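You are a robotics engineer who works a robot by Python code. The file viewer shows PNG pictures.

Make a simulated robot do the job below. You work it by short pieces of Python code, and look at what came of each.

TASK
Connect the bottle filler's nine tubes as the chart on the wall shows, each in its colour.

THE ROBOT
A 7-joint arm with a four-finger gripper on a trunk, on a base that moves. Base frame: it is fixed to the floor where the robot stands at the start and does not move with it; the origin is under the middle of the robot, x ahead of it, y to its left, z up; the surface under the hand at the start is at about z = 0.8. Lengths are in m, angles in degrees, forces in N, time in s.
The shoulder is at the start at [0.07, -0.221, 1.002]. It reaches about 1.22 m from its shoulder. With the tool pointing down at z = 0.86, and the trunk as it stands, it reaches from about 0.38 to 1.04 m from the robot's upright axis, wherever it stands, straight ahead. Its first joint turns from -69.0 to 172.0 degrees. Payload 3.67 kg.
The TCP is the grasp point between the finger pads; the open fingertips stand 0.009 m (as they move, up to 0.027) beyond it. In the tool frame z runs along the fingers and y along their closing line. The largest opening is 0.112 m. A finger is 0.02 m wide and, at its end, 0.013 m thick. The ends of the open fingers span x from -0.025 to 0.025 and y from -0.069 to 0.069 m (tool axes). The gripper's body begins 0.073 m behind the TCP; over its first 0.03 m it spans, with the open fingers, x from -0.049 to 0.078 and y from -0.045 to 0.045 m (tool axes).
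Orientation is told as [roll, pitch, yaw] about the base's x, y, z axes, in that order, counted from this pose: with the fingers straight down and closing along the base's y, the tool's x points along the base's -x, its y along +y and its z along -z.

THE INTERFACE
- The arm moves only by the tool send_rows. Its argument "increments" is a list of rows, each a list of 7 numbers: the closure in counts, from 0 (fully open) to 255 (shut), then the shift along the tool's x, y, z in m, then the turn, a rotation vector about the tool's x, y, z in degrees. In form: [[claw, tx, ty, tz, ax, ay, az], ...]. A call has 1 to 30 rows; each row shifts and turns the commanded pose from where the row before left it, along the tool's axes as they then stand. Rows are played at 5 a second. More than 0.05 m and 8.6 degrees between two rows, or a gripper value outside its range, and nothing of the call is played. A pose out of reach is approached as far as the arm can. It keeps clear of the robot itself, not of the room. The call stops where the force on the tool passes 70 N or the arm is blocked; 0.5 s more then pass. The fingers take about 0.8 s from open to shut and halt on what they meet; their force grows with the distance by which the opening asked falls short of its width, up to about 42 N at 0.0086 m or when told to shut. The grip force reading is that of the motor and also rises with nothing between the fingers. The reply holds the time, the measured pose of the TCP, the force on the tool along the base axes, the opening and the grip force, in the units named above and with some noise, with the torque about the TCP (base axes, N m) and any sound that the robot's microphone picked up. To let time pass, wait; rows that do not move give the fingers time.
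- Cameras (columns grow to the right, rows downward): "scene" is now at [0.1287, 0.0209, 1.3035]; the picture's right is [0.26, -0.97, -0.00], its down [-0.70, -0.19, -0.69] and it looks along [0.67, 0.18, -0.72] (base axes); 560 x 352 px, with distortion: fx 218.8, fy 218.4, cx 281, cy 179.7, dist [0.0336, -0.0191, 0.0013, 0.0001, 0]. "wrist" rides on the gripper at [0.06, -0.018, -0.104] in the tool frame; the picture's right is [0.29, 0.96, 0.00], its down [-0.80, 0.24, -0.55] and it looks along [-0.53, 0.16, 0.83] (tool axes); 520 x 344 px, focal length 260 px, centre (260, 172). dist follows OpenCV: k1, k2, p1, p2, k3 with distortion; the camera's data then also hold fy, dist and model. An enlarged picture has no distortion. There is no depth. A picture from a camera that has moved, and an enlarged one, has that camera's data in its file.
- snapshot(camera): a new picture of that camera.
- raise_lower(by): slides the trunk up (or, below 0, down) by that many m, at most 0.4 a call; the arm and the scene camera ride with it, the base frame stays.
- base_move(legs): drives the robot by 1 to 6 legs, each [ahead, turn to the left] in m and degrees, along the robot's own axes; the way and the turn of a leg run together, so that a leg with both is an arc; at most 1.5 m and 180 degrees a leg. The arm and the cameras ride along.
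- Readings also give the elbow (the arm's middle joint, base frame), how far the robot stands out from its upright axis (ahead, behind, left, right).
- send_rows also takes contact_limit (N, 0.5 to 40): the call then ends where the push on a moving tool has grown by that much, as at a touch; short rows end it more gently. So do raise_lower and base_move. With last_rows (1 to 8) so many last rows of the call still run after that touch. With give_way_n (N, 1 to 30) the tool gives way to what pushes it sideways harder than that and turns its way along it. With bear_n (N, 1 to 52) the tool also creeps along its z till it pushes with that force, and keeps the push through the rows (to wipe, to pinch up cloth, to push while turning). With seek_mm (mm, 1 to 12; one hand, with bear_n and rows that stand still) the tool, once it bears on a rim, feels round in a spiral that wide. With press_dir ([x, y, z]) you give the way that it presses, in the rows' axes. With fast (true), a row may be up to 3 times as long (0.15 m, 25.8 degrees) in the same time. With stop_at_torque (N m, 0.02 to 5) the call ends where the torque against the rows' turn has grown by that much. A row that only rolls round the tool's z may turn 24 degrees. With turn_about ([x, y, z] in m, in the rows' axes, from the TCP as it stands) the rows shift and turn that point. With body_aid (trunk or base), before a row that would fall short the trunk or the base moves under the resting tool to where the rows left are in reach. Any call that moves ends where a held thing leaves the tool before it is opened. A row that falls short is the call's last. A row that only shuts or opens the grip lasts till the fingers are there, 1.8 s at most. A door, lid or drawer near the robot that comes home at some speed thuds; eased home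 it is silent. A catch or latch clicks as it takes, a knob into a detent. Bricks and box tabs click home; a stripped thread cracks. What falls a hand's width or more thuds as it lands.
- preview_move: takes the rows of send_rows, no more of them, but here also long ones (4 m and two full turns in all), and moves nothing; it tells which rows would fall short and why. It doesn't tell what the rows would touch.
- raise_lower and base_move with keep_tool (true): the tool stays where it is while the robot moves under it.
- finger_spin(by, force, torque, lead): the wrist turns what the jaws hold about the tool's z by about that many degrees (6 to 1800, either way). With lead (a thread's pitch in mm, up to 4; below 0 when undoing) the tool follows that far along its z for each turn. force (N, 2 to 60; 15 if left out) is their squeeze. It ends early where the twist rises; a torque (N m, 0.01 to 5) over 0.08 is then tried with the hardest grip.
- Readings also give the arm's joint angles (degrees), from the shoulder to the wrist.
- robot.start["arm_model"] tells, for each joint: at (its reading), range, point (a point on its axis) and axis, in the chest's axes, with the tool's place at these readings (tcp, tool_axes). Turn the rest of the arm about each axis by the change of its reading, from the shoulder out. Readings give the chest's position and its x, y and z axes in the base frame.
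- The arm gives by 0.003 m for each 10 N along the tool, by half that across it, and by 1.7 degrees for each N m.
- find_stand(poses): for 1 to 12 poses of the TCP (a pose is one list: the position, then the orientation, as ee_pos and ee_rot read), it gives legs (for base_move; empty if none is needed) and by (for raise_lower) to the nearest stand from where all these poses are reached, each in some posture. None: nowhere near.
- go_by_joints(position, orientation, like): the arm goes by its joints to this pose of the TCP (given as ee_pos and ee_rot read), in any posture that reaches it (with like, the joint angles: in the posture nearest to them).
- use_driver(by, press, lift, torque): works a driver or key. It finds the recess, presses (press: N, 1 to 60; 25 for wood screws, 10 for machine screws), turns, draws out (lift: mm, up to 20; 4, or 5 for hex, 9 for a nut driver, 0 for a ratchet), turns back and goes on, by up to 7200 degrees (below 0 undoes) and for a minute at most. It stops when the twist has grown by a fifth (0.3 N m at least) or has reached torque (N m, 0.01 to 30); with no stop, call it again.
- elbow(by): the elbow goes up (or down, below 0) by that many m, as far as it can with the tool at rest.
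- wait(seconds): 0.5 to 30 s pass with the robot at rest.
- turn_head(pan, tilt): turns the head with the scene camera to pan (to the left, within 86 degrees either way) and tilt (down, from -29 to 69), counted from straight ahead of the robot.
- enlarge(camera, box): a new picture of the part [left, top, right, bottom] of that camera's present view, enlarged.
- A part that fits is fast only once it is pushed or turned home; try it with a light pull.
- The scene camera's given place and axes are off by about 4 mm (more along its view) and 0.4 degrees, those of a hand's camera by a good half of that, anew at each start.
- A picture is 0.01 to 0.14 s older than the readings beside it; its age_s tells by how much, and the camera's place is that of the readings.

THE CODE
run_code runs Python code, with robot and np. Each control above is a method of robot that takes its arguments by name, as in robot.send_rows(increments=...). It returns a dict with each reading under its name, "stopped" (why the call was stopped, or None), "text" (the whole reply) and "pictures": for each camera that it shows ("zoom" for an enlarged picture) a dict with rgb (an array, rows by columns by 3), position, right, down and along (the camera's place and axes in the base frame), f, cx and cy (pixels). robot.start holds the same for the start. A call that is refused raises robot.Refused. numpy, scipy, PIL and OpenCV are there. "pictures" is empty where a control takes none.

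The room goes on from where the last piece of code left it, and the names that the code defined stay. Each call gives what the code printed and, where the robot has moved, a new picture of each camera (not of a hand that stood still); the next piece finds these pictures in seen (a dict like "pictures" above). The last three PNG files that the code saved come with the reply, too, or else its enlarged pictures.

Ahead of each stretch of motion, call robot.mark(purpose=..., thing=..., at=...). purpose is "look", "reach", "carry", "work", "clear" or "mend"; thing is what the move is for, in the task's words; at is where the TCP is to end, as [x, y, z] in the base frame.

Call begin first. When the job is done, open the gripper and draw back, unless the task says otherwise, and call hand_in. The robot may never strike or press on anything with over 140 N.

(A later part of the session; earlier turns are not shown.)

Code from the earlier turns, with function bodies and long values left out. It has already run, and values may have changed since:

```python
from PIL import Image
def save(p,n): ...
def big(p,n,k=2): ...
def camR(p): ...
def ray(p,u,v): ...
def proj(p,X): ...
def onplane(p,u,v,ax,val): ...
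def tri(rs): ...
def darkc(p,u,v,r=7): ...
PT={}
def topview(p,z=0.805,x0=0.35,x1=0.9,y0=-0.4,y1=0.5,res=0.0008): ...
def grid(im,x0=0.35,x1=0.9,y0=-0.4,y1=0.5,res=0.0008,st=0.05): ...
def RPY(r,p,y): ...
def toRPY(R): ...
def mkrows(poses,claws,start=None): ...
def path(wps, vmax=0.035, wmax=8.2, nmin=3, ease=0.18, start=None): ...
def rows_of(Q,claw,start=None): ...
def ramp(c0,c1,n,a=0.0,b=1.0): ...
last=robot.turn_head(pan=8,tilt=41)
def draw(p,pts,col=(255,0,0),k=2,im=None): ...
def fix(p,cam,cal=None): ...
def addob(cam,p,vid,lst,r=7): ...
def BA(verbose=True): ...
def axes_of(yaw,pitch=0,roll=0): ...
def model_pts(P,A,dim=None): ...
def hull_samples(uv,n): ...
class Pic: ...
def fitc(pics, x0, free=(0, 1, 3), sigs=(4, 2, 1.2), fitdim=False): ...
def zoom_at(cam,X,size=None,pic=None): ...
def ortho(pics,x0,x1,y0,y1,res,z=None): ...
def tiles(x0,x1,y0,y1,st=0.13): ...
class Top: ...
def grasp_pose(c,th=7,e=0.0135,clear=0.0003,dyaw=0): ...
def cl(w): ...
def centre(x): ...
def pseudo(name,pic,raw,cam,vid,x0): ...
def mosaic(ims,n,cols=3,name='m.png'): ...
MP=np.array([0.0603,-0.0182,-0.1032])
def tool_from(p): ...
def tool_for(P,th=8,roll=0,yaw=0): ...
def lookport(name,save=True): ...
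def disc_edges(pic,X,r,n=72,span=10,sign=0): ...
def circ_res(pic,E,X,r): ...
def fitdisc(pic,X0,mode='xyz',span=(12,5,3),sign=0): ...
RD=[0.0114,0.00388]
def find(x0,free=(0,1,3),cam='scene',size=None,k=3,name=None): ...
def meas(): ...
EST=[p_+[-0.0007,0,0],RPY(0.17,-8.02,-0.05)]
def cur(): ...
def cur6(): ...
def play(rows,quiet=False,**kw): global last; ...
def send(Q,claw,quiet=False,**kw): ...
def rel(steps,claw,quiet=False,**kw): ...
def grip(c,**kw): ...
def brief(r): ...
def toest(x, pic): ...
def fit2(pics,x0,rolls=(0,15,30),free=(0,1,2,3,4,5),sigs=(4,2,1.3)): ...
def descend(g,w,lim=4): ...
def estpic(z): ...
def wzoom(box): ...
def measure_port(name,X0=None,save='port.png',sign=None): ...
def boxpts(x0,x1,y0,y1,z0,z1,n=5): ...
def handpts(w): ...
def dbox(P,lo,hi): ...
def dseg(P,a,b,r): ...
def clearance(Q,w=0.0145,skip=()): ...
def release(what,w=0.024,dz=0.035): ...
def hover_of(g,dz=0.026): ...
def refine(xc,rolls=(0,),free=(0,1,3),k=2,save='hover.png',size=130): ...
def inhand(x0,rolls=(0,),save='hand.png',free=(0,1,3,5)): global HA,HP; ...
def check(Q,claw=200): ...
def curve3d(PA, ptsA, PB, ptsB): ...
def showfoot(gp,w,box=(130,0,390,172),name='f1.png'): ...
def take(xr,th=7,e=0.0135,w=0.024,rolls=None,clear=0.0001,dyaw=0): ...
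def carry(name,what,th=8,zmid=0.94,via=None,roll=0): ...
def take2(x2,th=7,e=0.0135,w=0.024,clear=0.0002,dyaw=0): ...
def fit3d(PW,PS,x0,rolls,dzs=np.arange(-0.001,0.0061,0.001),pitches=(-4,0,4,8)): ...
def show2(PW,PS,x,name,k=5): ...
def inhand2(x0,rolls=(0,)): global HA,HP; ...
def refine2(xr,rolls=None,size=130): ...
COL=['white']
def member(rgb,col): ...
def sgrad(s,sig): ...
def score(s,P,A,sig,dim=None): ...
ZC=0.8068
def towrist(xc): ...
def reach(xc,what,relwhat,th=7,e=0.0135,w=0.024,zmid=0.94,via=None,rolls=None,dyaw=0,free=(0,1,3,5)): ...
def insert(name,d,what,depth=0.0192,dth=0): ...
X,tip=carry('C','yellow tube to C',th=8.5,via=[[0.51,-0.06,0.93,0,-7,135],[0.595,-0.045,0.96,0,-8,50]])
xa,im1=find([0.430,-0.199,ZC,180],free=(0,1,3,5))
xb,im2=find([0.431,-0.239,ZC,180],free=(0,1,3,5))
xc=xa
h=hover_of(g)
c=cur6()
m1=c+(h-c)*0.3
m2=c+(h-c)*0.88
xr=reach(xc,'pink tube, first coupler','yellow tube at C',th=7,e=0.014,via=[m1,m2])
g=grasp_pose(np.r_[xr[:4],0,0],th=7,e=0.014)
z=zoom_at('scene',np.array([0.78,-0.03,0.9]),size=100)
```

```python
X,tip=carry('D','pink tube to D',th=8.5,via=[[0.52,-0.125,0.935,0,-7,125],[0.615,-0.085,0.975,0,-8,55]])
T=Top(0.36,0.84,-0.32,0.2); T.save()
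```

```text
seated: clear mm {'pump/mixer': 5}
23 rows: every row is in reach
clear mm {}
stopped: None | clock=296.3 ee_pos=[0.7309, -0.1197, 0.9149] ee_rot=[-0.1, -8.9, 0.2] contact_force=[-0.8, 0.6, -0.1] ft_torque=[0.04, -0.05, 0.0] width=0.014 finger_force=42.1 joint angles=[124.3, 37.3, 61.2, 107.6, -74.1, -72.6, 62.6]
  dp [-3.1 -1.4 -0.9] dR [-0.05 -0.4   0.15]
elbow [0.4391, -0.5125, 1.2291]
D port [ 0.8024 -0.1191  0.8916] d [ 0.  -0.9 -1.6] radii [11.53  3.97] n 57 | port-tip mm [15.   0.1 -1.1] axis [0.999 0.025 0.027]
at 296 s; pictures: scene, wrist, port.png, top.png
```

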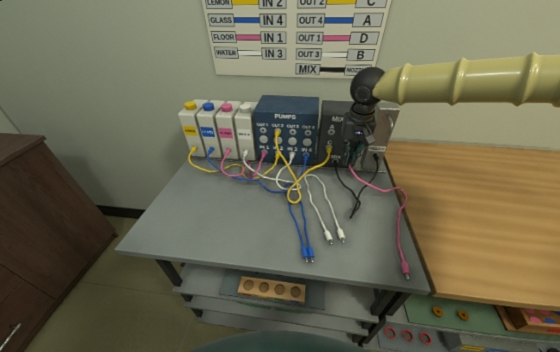

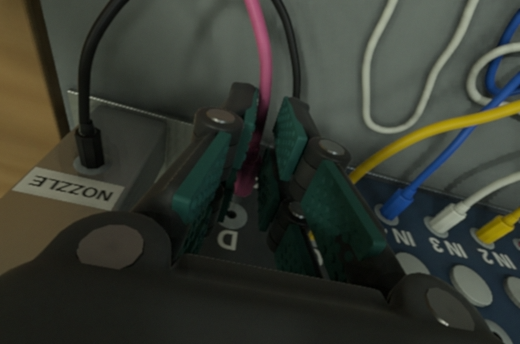

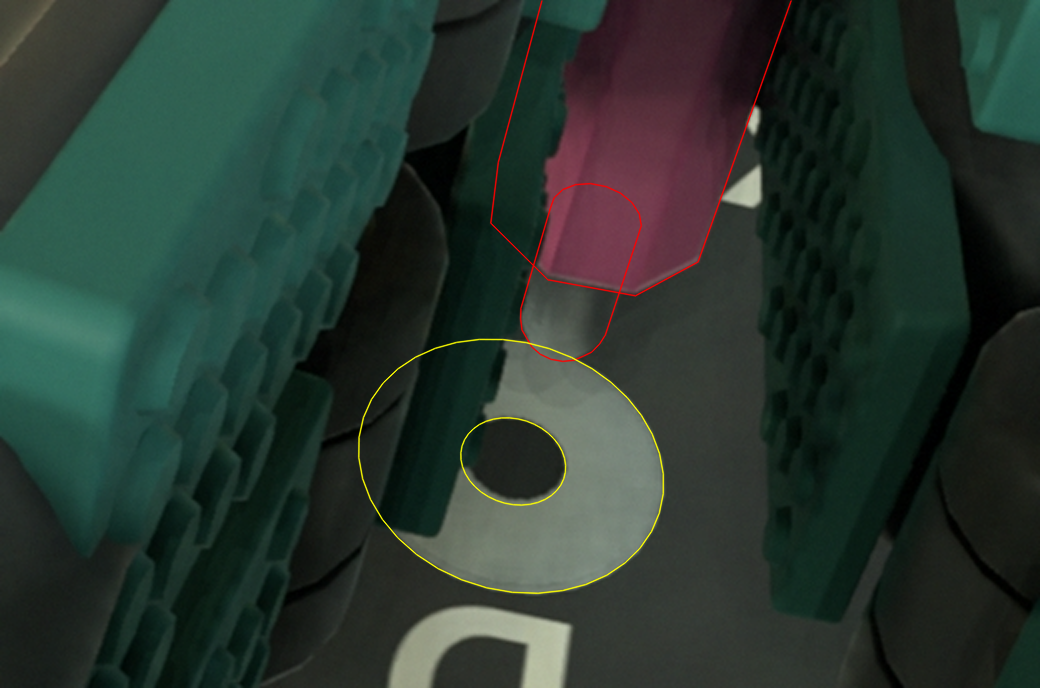

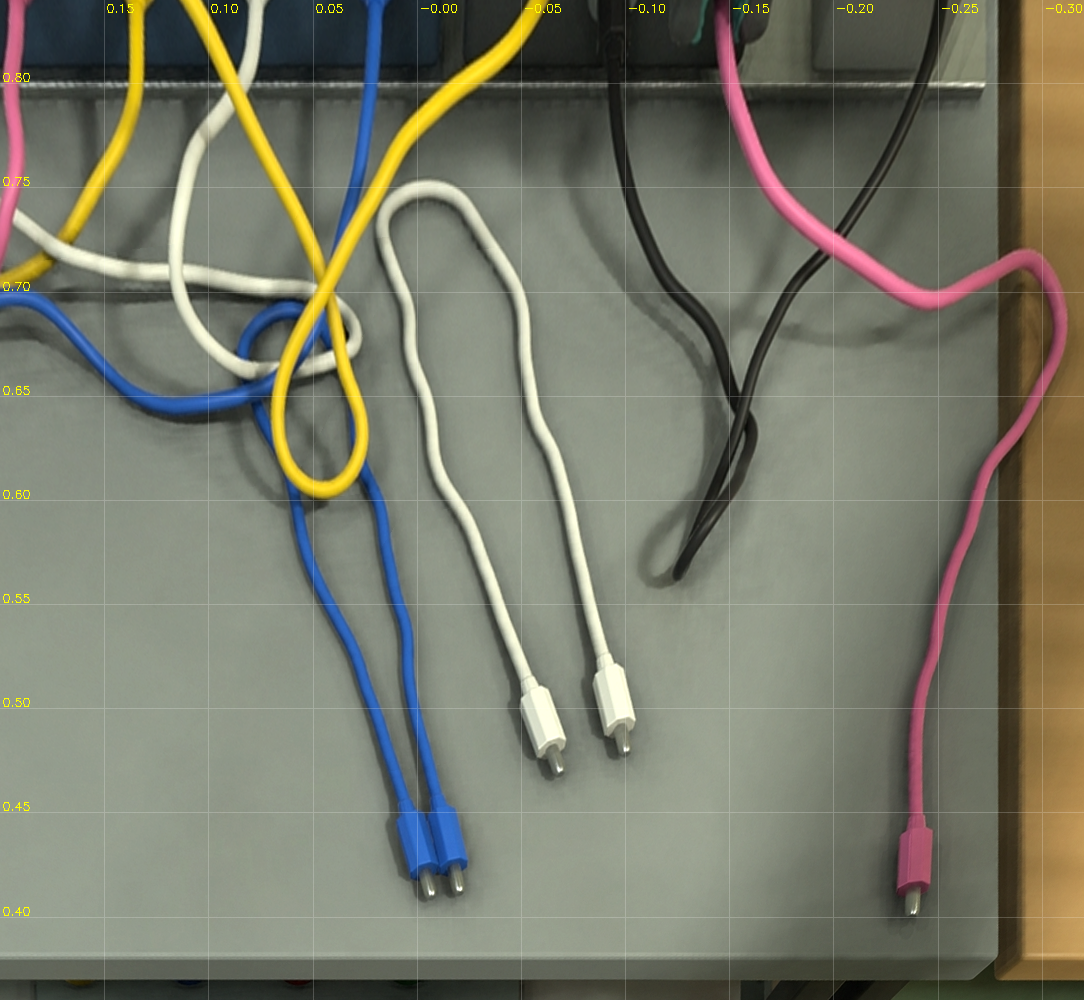

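```python
P=[]
for i in range(8):
    r=robot.snapshot(camera='wrist'); 
    if 'ee_pos' in r: P.append(list(r['ee_pos'])+list(r['ee_rot']))
print(np.array(P)); print(EST[0],cur()[0])
X,tip=measure_port('D')
```

```text
[]
[ 0.7314 -0.1195  0.914 ] [ 0.7314 -0.1195  0.914 ]
D port [ 0.8024 -0.1191  0.8916] d [ 0.  -0.9 -1.6] radii [11.53  3.97] n 57 | port-tip mm [15.   0.1 -1.1] axis [0.999 0.025 0.027]
at 296 s; pictures: port.png
```

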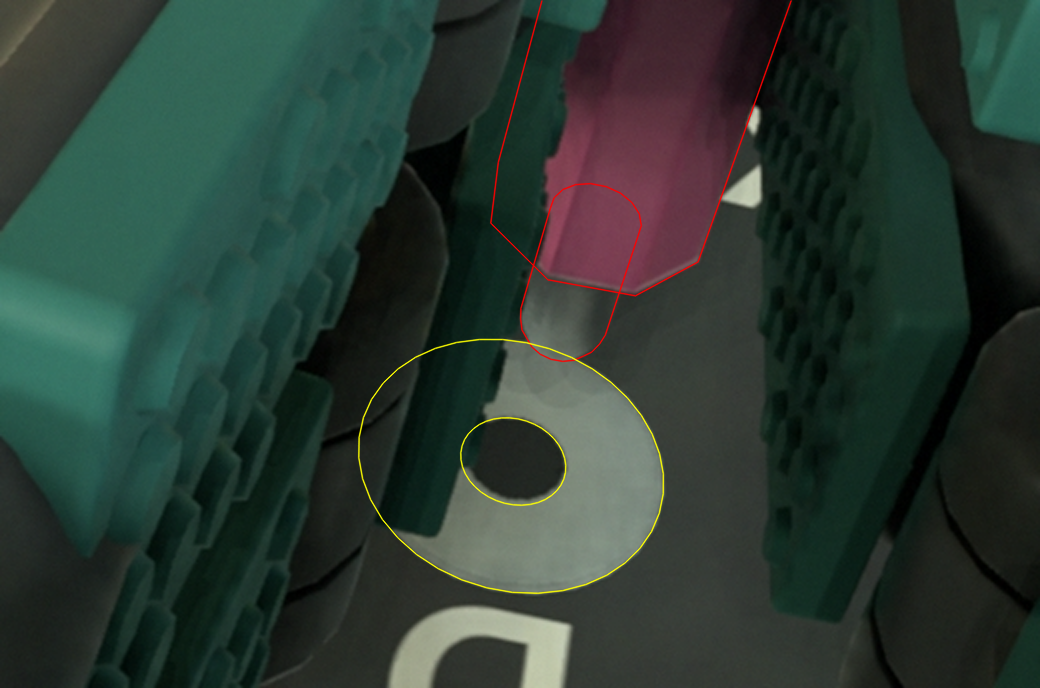

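```python
cam=EST[0]+EST[1]@MP; X2=cam+(X-cam)*(11.40/11.53); print(RD,(X2-tip)*1e3)
ok=insert('D',X2-tip+[-0.0002,-0.0001,0.0001],'pink tube into D',depth=0.0188)
xc,im=find([0.414,-0.238,ZC,178],free=(0,1,3,5)); Image.fromarray(im).save('c.png')
T=Top(0.36,0.84,-0.32,0.2); T.save()
```

```text
[0.0114, 0.00388] [13.3875 -0.1069  0.1794]
stopped: None | clock=298.7 ee_pos=[0.7606, -0.1182, 0.916] ee_rot=[-0.1, -7.9, 0.1] contact_force=[-12.1, -1.9, -0.1] ft_torque=[-0.03, 0.3, -0.05] width=0.014 finger_force=41.6 joint angles=[122.9, 35.6, 61.5, 102.7, -72.6, -73.4, 59.3]
  > heard: snap
  dp [-2.6  1.5  1.2] dR [-0.1   0.65  0.04]
snap True push 12.1 went [29.4  1.3  1.5]
stopped: None | clock=299.6 ee_pos=[0.7597, -0.1168, 0.9143] ee_rot=[0.0, -8.6, 0.2] contact_force=[3.0, -0.1, -1.1] ft_torque=[-0.01, 0.06, -0.02] width=0.014 finger_force=41.5 joint angles=[123.2, 35.8, 61.3, 103.3, -73.1, -72.9, 59.8]
  > mean force: [2.57, -0.64, -1.0]
  dp [2.9 2.4 0. ] dR [ 0.   -0.    0.07]
after pull: went [28.8  2.2  0.3] expected 26.7
 [  0.4113  -0.2361   0.8068 177.4313   0.      13.3117] 0.49
at 300 s; pictures: scene, wrist, c.png, top.png
```

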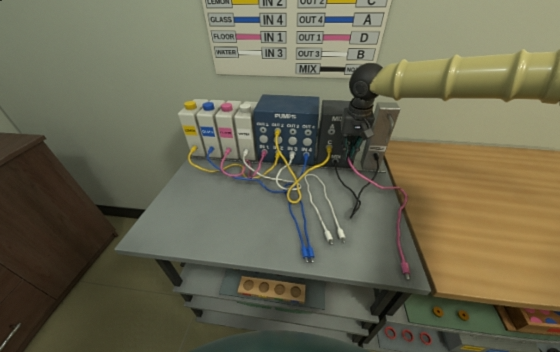

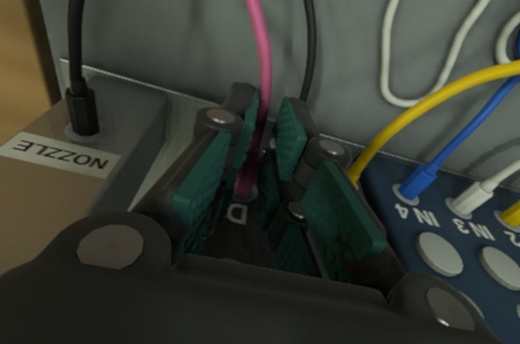

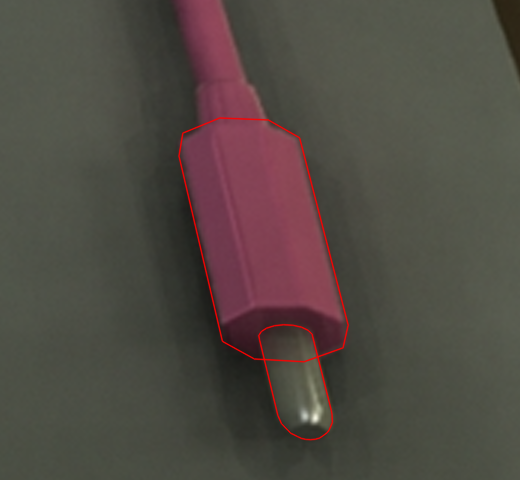

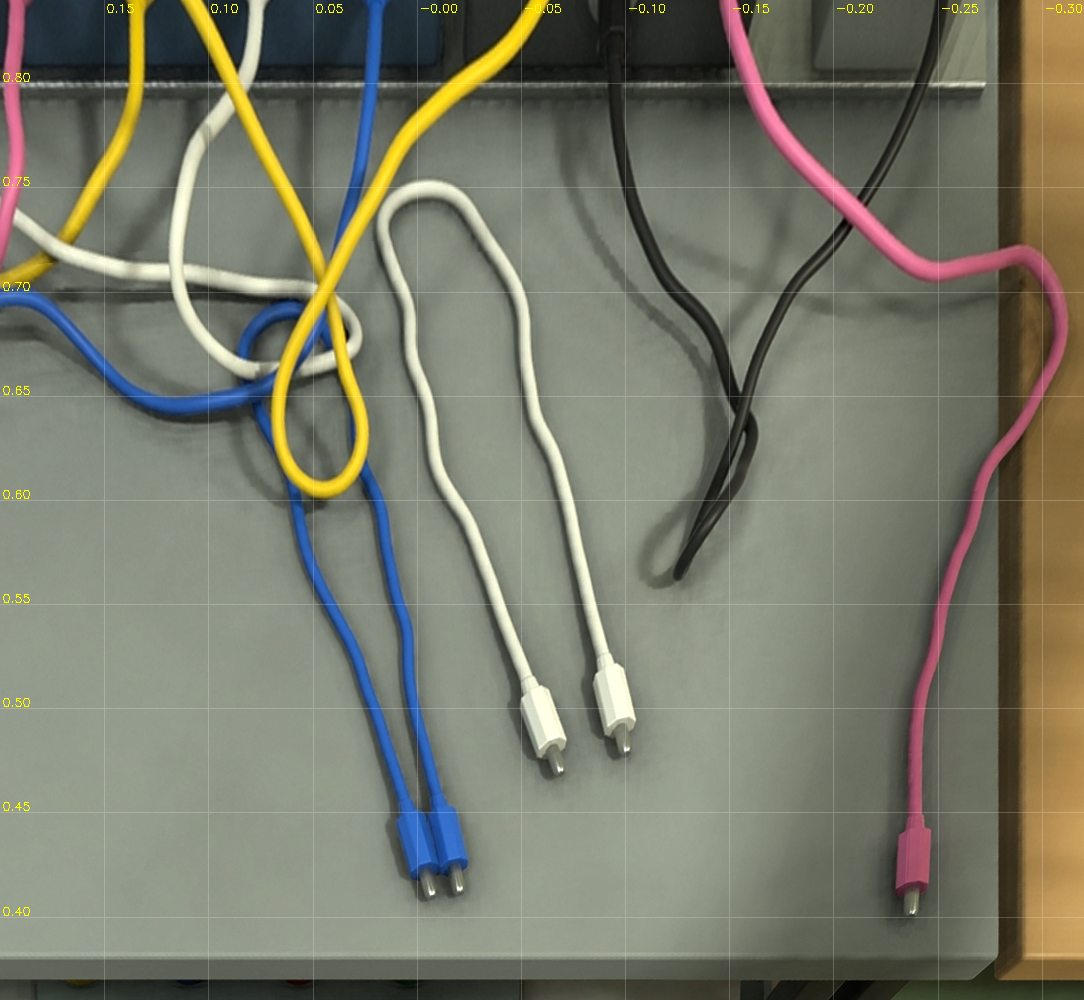

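```python
g=grasp_pose(np.r_[xc[:4],0,0],th=7,e=0.009); h=hover_of(g); c=cur6()
m1=c+(h-c)*0.3; m1[1]=-0.135; m1[2]=0.975; m1[5]=c[5]+(h[5]-c[5])*0.25
m2=c+(h-c)*0.88; m2[2]=0.905; m2[5]=c[5]+(h[5]-c[5])*0.8
xr=reach(xc,'pink tube, second coupler','pink tube at D',th=7,e=0.009,via=[m1,m2])
g=grasp_pose(np.r_[xr[:4],0,0],th=7,e=0.009); showfoot(g,0.024)
```

```text
23 rows: every row is in reach
clear mm {}
stopped: None | clock=305.2 ee_pos=[0.4496, -0.2375, 0.8563] ee_rot=[0.0, -6.8, 177.3] contact_force=[1.0, 1.1, -0.6] ft_torque=[0.0, 0.0, -0.02] width=0.024 finger_force=0.2 joint angles=[113.7, 66.3, 75.8, 139.9, -71.6, -89.6, -105.2]
  dp [1.6 0.6 0.9] dR [ 0.01 -0.18 -0.13]
elbow [0.2974, -0.6858, 1.0852]
wrist fit [  0.411   -0.2368   0.8078 177.6037   0.      22.0272] 0.52 d mm [-0.2 -0.7  0. ] dyaw 0.2
at 305 s; pictures: scene, wrist, hover.png, f1.png
```

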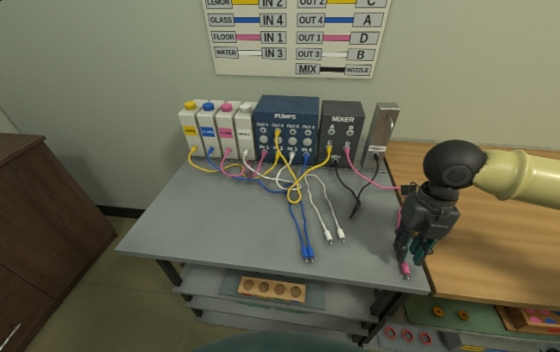

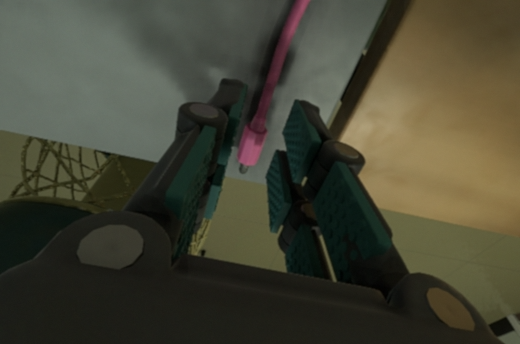

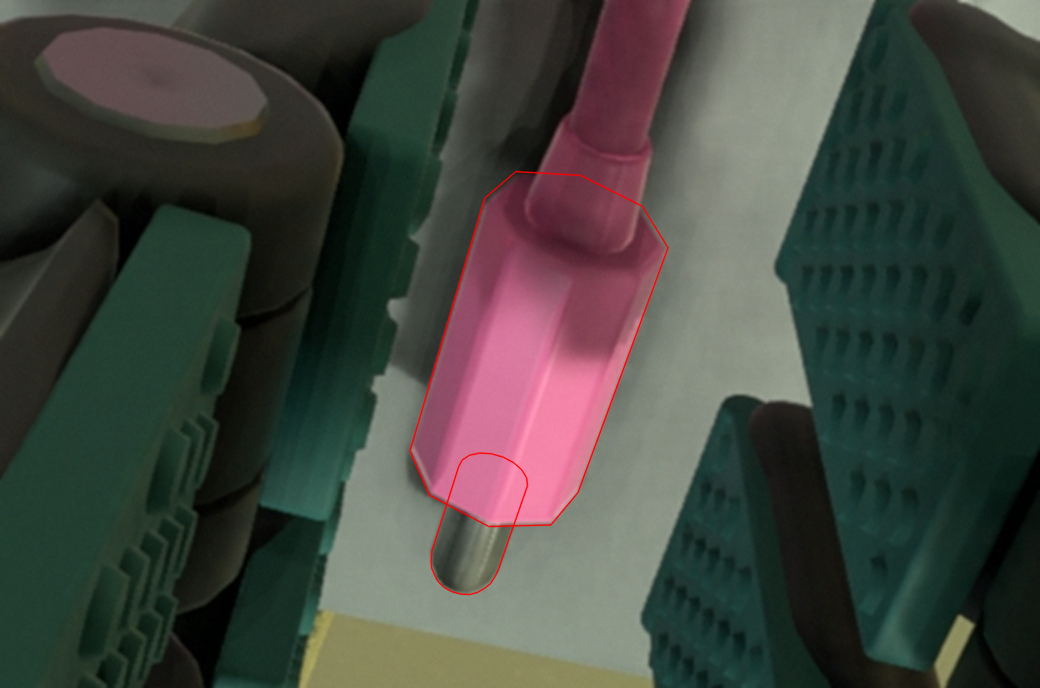

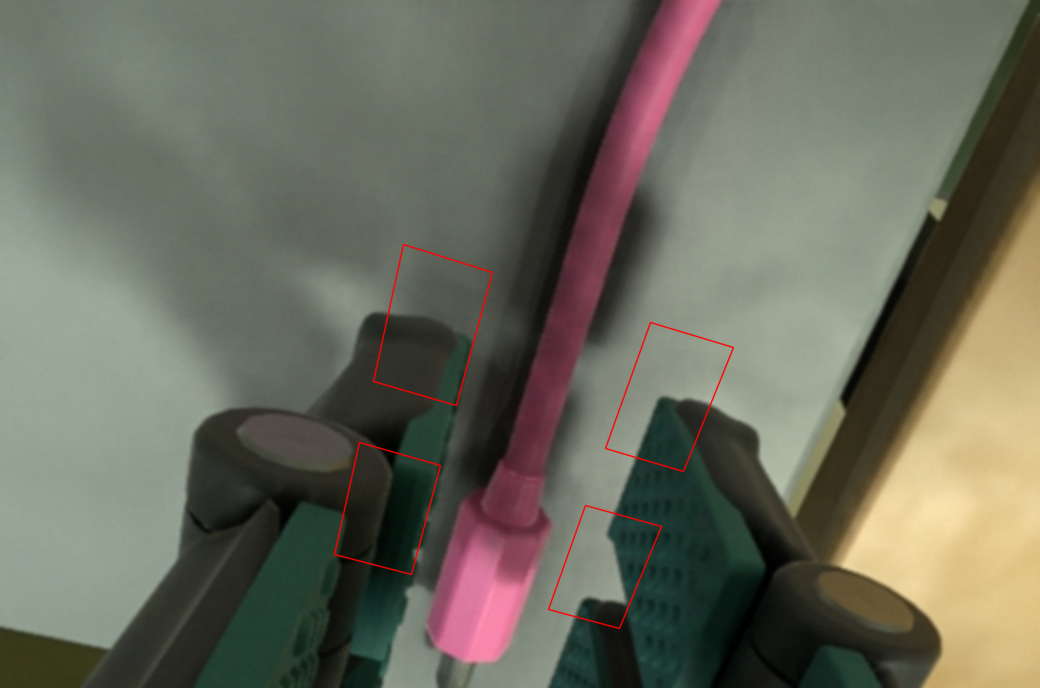

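```python
xr[2]=0.8077; xr[4]=0
x=take(xr,e=0.009,w=0.024,rolls=(0,11,22,33))
clearance(tool_for(PT['OUT1']+[0.001,0,0],th=7)); print(cur6())
```

```text
stopped: stopped in row 5: the force on the tool changed by as much as was asked; the commanded pose now lies on the row's line, as far along as the tool got | clock=307.4 ee_pos=[0.4472, -0.2365, 0.8298] ee_rot=[0.0, -6.8, 177.8] contact_force=[-0.5, 0.9, 0.8] ft_torque=[0.03, 0.01, -0.01] width=0.0237 finger_force=0.1 joint angles=[112.0, 66.5, 73.6, 140.7, -74.9, -87.7, -105.4]
  dp [-0.3  1.6  0.2] dR [-0.02 -0.2   0.15]
height over aim mm 0.2
stopped: None | clock=307.9 ee_pos=[0.4469, -0.2382, 0.8302] ee_rot=[-0.1, -6.8, 177.8] contact_force=[0.2, 0.0, 0.1] ft_torque=[-0.04, -0.01, -0.01] width=0.0146 finger_force=41.5 joint angles=[112.0, 66.6, 73.6, 140.7, -74.9, -87.7, -105.5]
  > mean force: [0.22, -0.05, 0.54]
  dp [-0.7 -1.1  0.4] dR [ 0.09 -0.16  0.12]
in hand [-33.    0.1  26.7] axis [-0.992  0.019  0.121] roll 15.6 score 0.3
clear mm {'bottles': 12, 'pump/mixer': 7}
[  0.4474  -0.2374   0.8302  -0.024   -6.961  177.6378]
at 308 s; pictures: scene, wrist, hand.png
```

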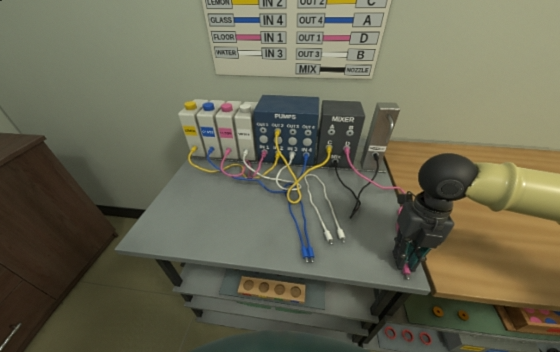

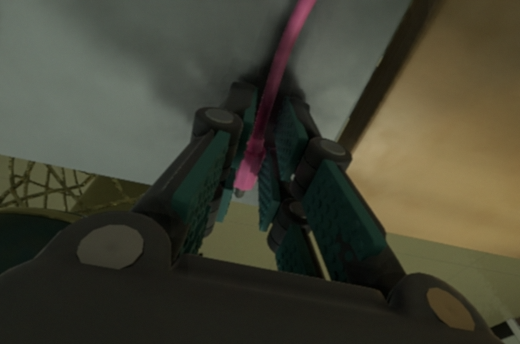

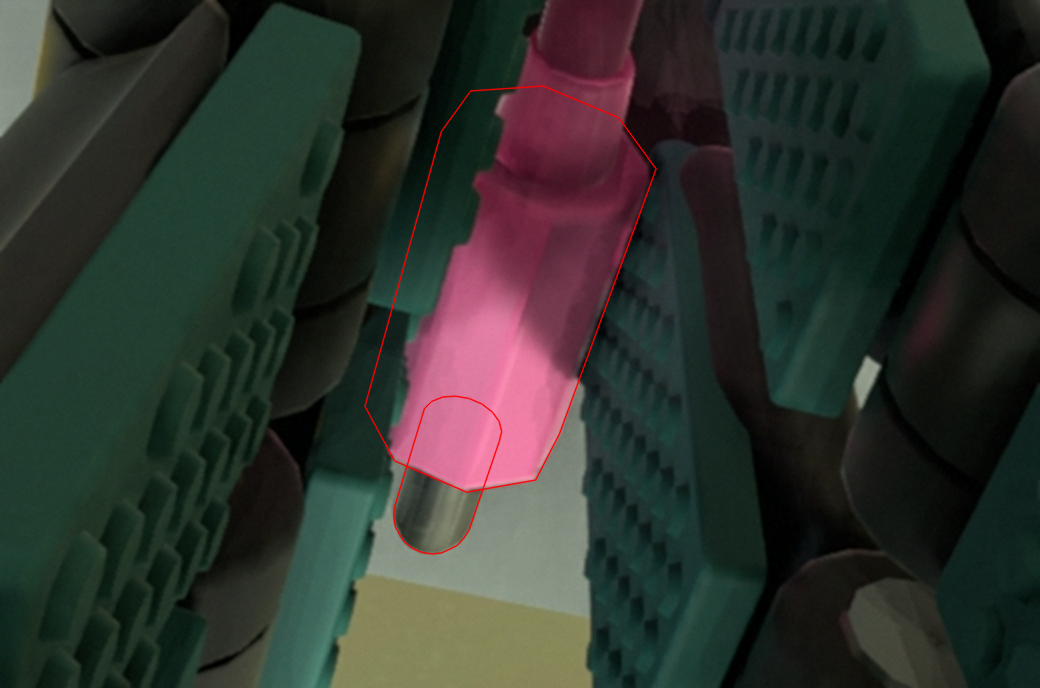

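```python
X,tip=carry('OUT1','pink tube to OUT 1',th=7,via=[[0.48,-0.12,0.97,0,-7,125],[0.585,0.115,1.015,0,-7,58]])
T=Top(0.36,0.84,-0.32,0.2); T.save()
```

```text
seated: clear mm {'bottles': 12, 'pump/mixer': 7}
23 rows: every row is in reach
clear mm {}
stopped: None | clock=313.1 ee_pos=[0.7415, 0.1757, 0.966] ee_rot=[-0.1, -7.1, -0.1] contact_force=[0.5, 0.1, 0.0] ft_torque=[0.02, -0.02, -0.01] width=0.0146 finger_force=41.4 joint angles=[131.0, 2.9, 56.6, 86.3, -50.6, -66.8, 64.8]
  dp [ 0.1  1.9 -1.5] dR [-0.09 -0.09 -0.23]
elbow [0.4776, -0.2146, 1.3249]
OUT1 port [0.8029 0.1745 0.9453] d [ 0.  -0.1  0.4] radii [11.45  3.95] n 53 | port-tip mm [12.  -1.5  1.3] axis [1.    0.018 0.001]
at 313 s; pictures: scene, wrist, port.png, top.png
```

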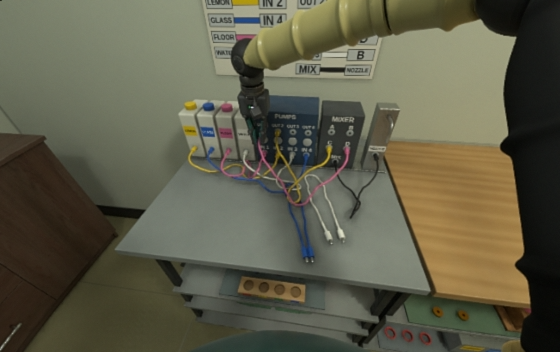

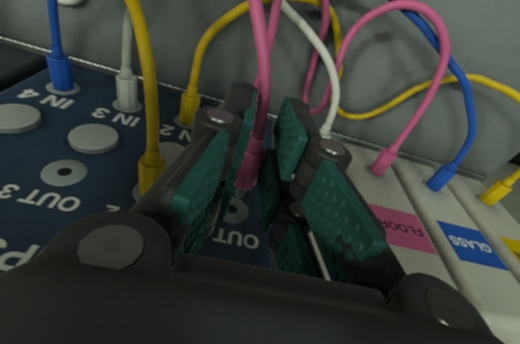

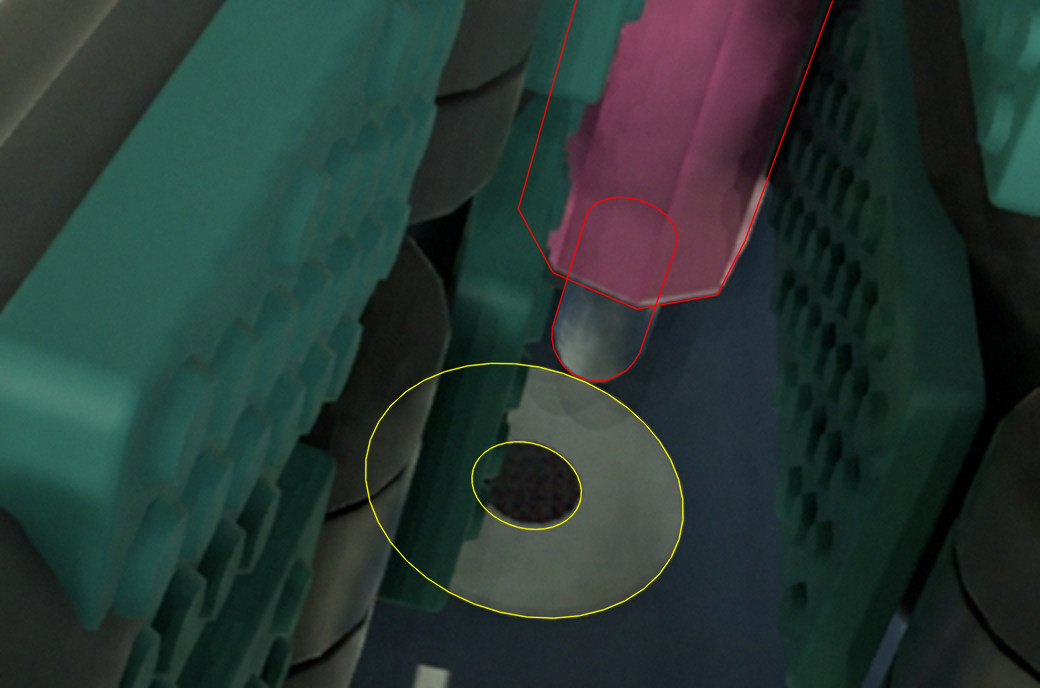

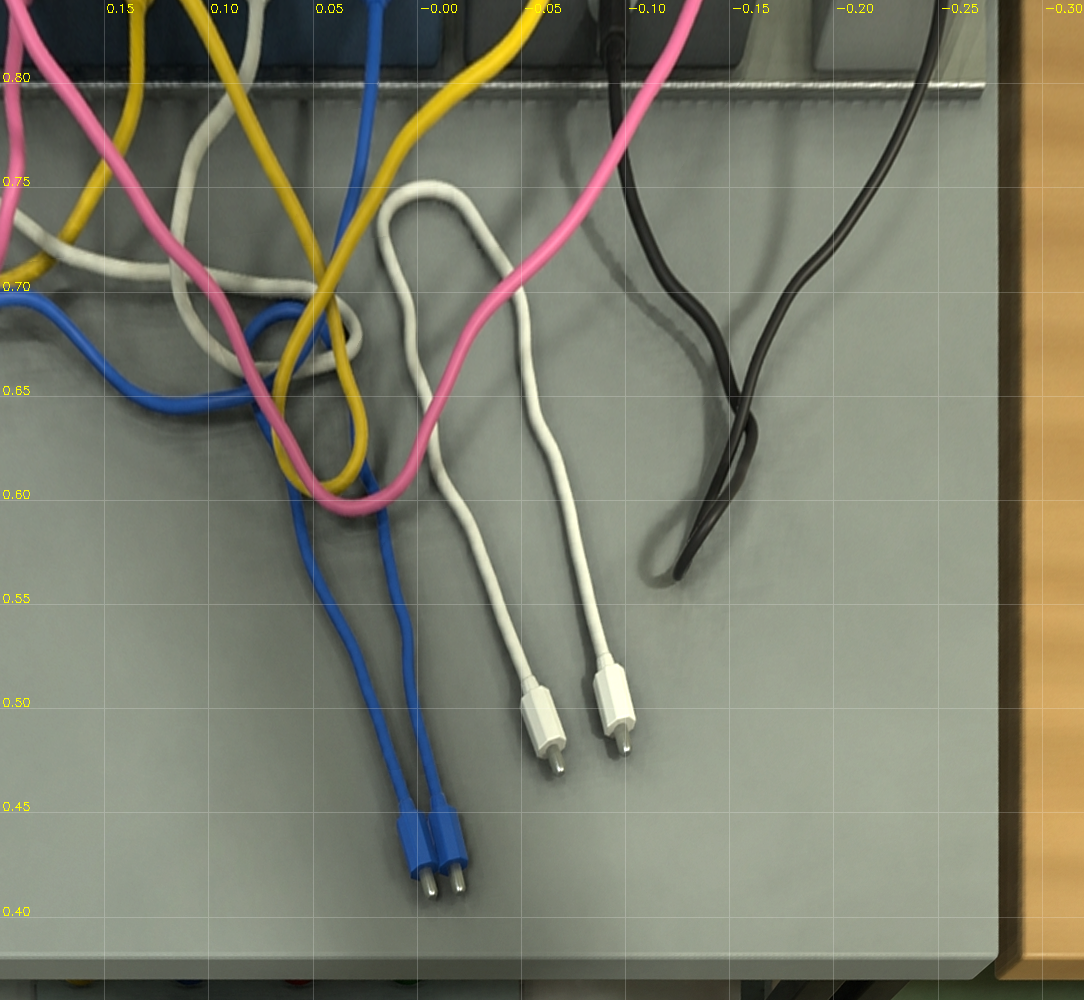

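```python
cam=EST[0]+EST[1]@MP; X2=cam+(X-cam)*(11.41/11.45)
ok=insert('OUT1',X2-tip,'pink tube into OUT 1',depth=0.0186)
T=Top(0.36,0.66,-0.18,0.14); T.save()
```

```text
stopped: None | clock=315.5 ee_pos=[0.7667, 0.1741, 0.9682] ee_rot=[-0.2, -6.5, 0.1] contact_force=[-12.6, 1.8, 0.9] ft_torque=[0.09, 0.29, 0.15] width=0.0146 finger_force=42.0 joint angles=[128.9, 2.6, 56.8, 82.0, -50.6, -68.7, 61.8]
  > heard: snap
  dp [-4.4  0.2  0.3] dR [-0.08  0.53  0.16]
snap True push 12.6 went [25.7 -1.3  1.9]
stopped: None | clock=316.4 ee_pos=[0.7665, 0.1741, 0.9679] ee_rot=[0.2, -7.0, 0.1] contact_force=[2.8, 3.3, -2.2] ft_torque=[0.1, -0.01, 0.11] width=0.0146 finger_force=41.8 joint angles=[129.3, 2.6, 56.6, 82.7, -50.8, -68.0, 62.2]
  > mean force: [2.16, 3.33, -1.01]
  dp [ 1.4  0.3 -0.8] dR [0.11 0.03 0.12]
after pull: went [25.2 -1.2  0.9] expected 25.0
at 316 s; pictures: scene, wrist, top.png
```

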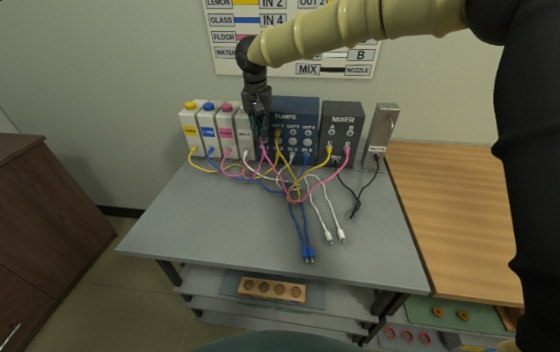

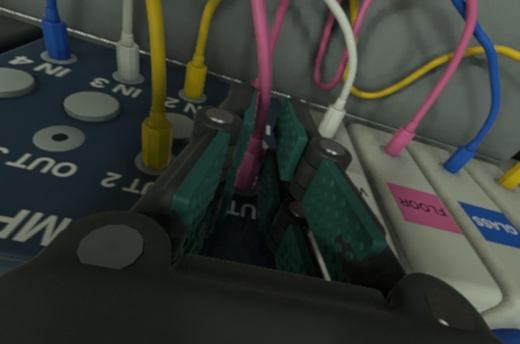

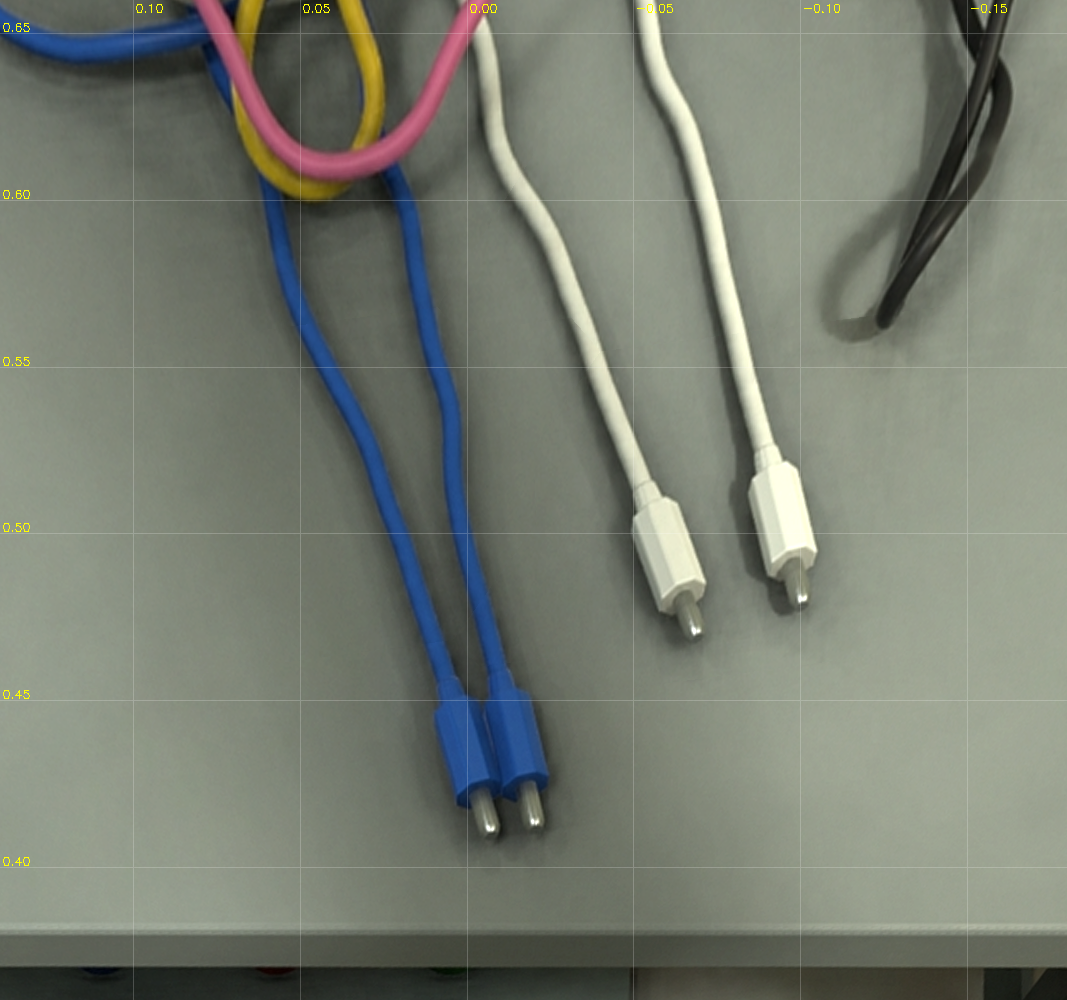

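```python
COL[0]='blue'
def frontpose(xy,yaw,th=7,clear=0.0003):
    return grasp_pose(np.r_[xy[0],xy[1],ZC,yaw,0,0],th=th,e=0,clear=clear)
yaw=198; lat=np.array([np.sin(np.radians(yaw)),-np.cos(np.radians(yaw))]); print(lat)
gs=frontpose(np.array([0.523,0.0158])+lat*0.0185,yaw); print(gs)
T=Top(0.38,0.66,-0.10,0.14); T.foot(gs,0.024); T.save()
h=hover_of(gs,0.03); c=cur6(); p,R=cur(); up=c.copy(); up[:3]=p-R[:,2]*0.035+[-0.004,0,0]; up[5]+=3
m1=c+(h-c)*0.3; m1[2]=1.015; m1[5]=c[5]+(h[5]-c[5])*0.3
m2=c+(h-c)*0.93; m2[2]=0.93; m2[5]=c[5]+(h[5]-c[5])*0.8
Q=path([up,m1,m2,h],vmax=0.04,wmax=8.5); check(Q)
```

```text
[-0.309   0.9511]
[  0.544    0.0421   0.8299   0.      -7.     198.    ]
26 rows: every row is in reach
clear mm {}
at 316 s; pictures: scene, wrist, top.png
```

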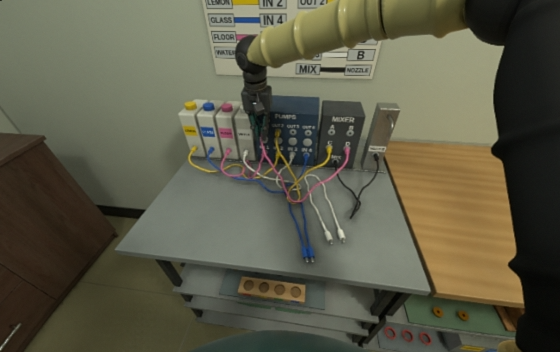

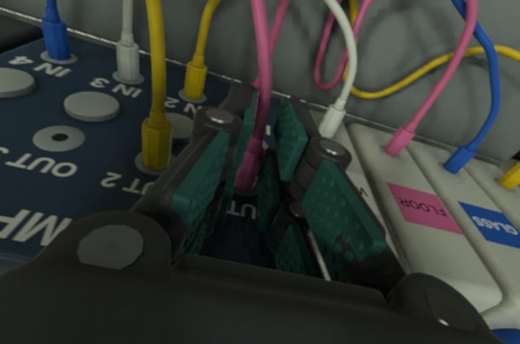

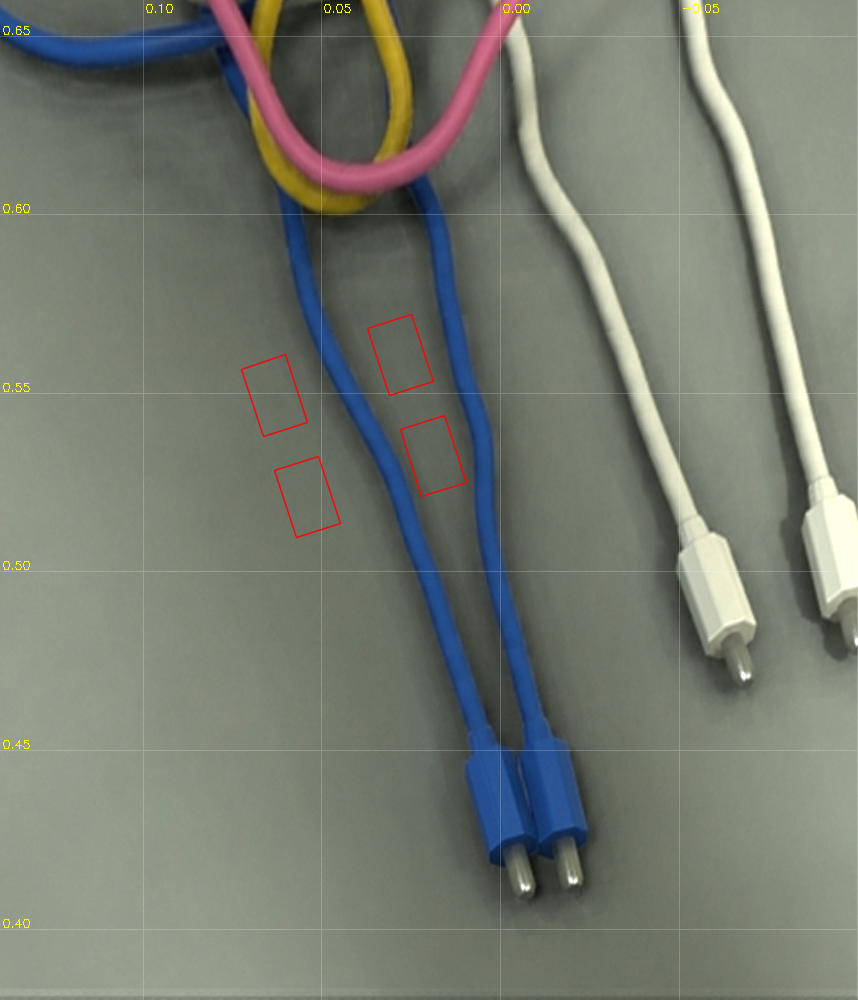

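```python
release('pink tube at OUT 1')
robot.mark(purpose='reach',thing='blue tube, first coupler',at=list(map(float,gs[:3])))
send(Q,cl(0.024)); print(last['elbow'])
PW=showfoot(gs,0.024)
```

```text
stopped: None | clock=322.9 ee_pos=[0.5434, 0.0396, 0.8618] ee_rot=[0.0, -7.5, -162.0] contact_force=[0.6, 0.2, -0.3] ft_torque=[0.0, -0.01, -0.01] width=0.0243 finger_force=0.1 joint angles=[106.8, 27.4, 81.9, 118.7, -69.9, -85.2, -109.3]
  dp [-0.1 -2.6  1.5] dR [-0.16  0.42 -0.03]
[0.527, -0.43, 1.133]
at 323 s; pictures: scene, wrist, f1.png
```

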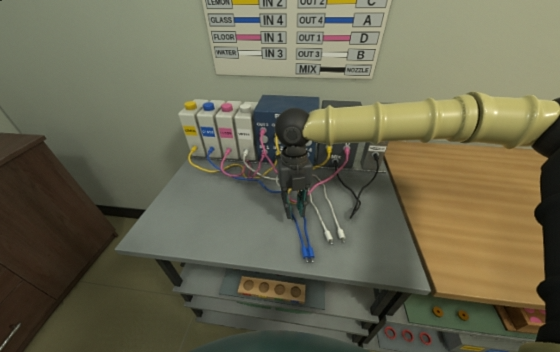

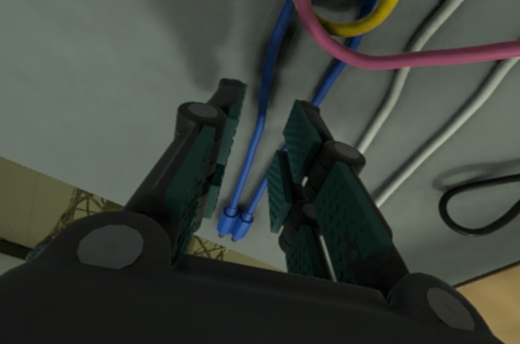

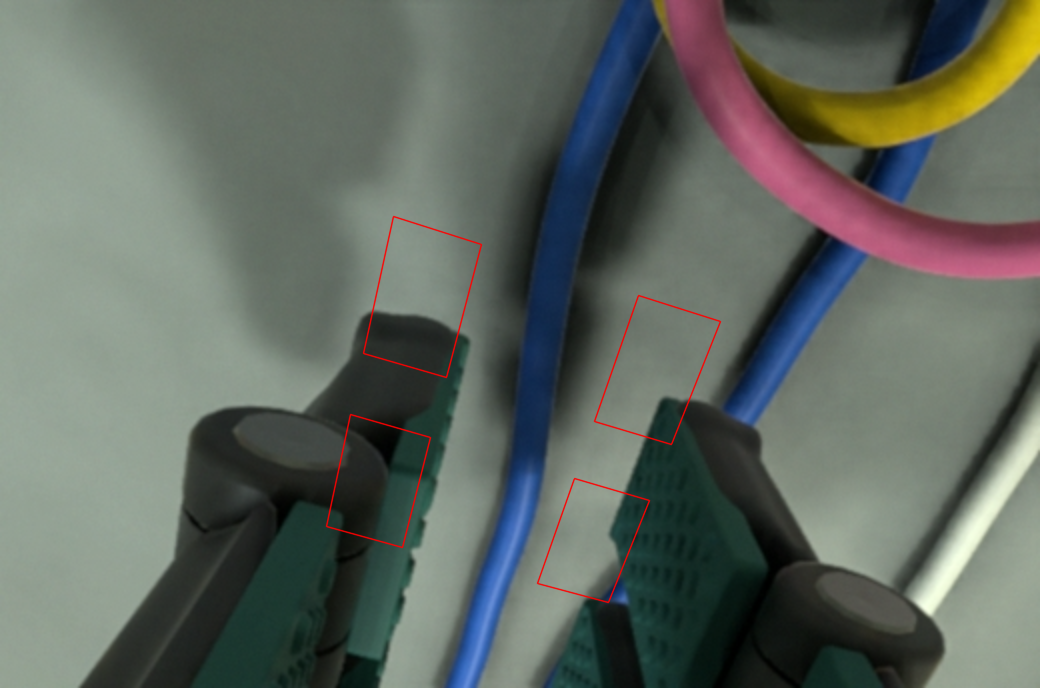

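```python
gs=frontpose(np.array([0.5245,0.0163])+lat*0.0205,yaw)
descend(gs,0.024); print('height over aim',(meas()[0][2]-gs[2])*1e3)
dz=meas()[0][2]-gs[2]
if dz<0.0025:
    c=cur6()
    g1=frontpose([0.500,0.047],195,clear=0.0011); g2=frontpose([0.472,0.052],191,clear=0.0011); g3=frontpose([0.468,0.044],190,clear=0.0011)
    zc=c[2]+0.0006
    for q in (g1,g2,g3): q[2]=max(zc,q[2]-0.0003)
    Q=path([g1,g2,g3],vmax=0.012)
    robot.mark(purpose='reach',thing='blue tube, first coupler (parting it from the other)',at=list(map(float,g3[:3])))
    send(Q,cl(0.024))
    z=wzoom([160,60,360,240]); big(z,'w.png',2)
    T=Top(0.36,0.62,-0.12,0.14); T.save()
```

```text
stopped: None | clock=325.0 ee_pos=[0.5443, 0.0444, 0.8296] ee_rot=[0.1, -6.9, -162.3] contact_force=[0.1, 0.0, 0.0] ft_torque=[-0.02, -0.01, 0.0] width=0.0243 finger_force=0.1 joint angles=[104.6, 26.7, 80.6, 119.0, -73.2, -83.6, -108.3]
  dp [-0.4 -0.3  0.3] dR [-0.11 -0.11 -0.23]
height over aim 0.259858234220145
stopped: None | clock=326.8 ee_pos=[0.4946, 0.0486, 0.8309] ee_rot=[0.2, -6.7, -170.1] contact_force=[0.8, 0.4, -0.2] ft_torque=[0.01, 0.0, -0.02] width=0.0243 finger_force=0.0 joint angles=[105.8, 26.5, 80.7, 124.6, -72.6, -81.1, -95.1]
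  dp [-1.   0.   0.5] dR [-0.2  -0.24 -0.06]
at 327 s; pictures: scene, wrist, w.png, top.png
```

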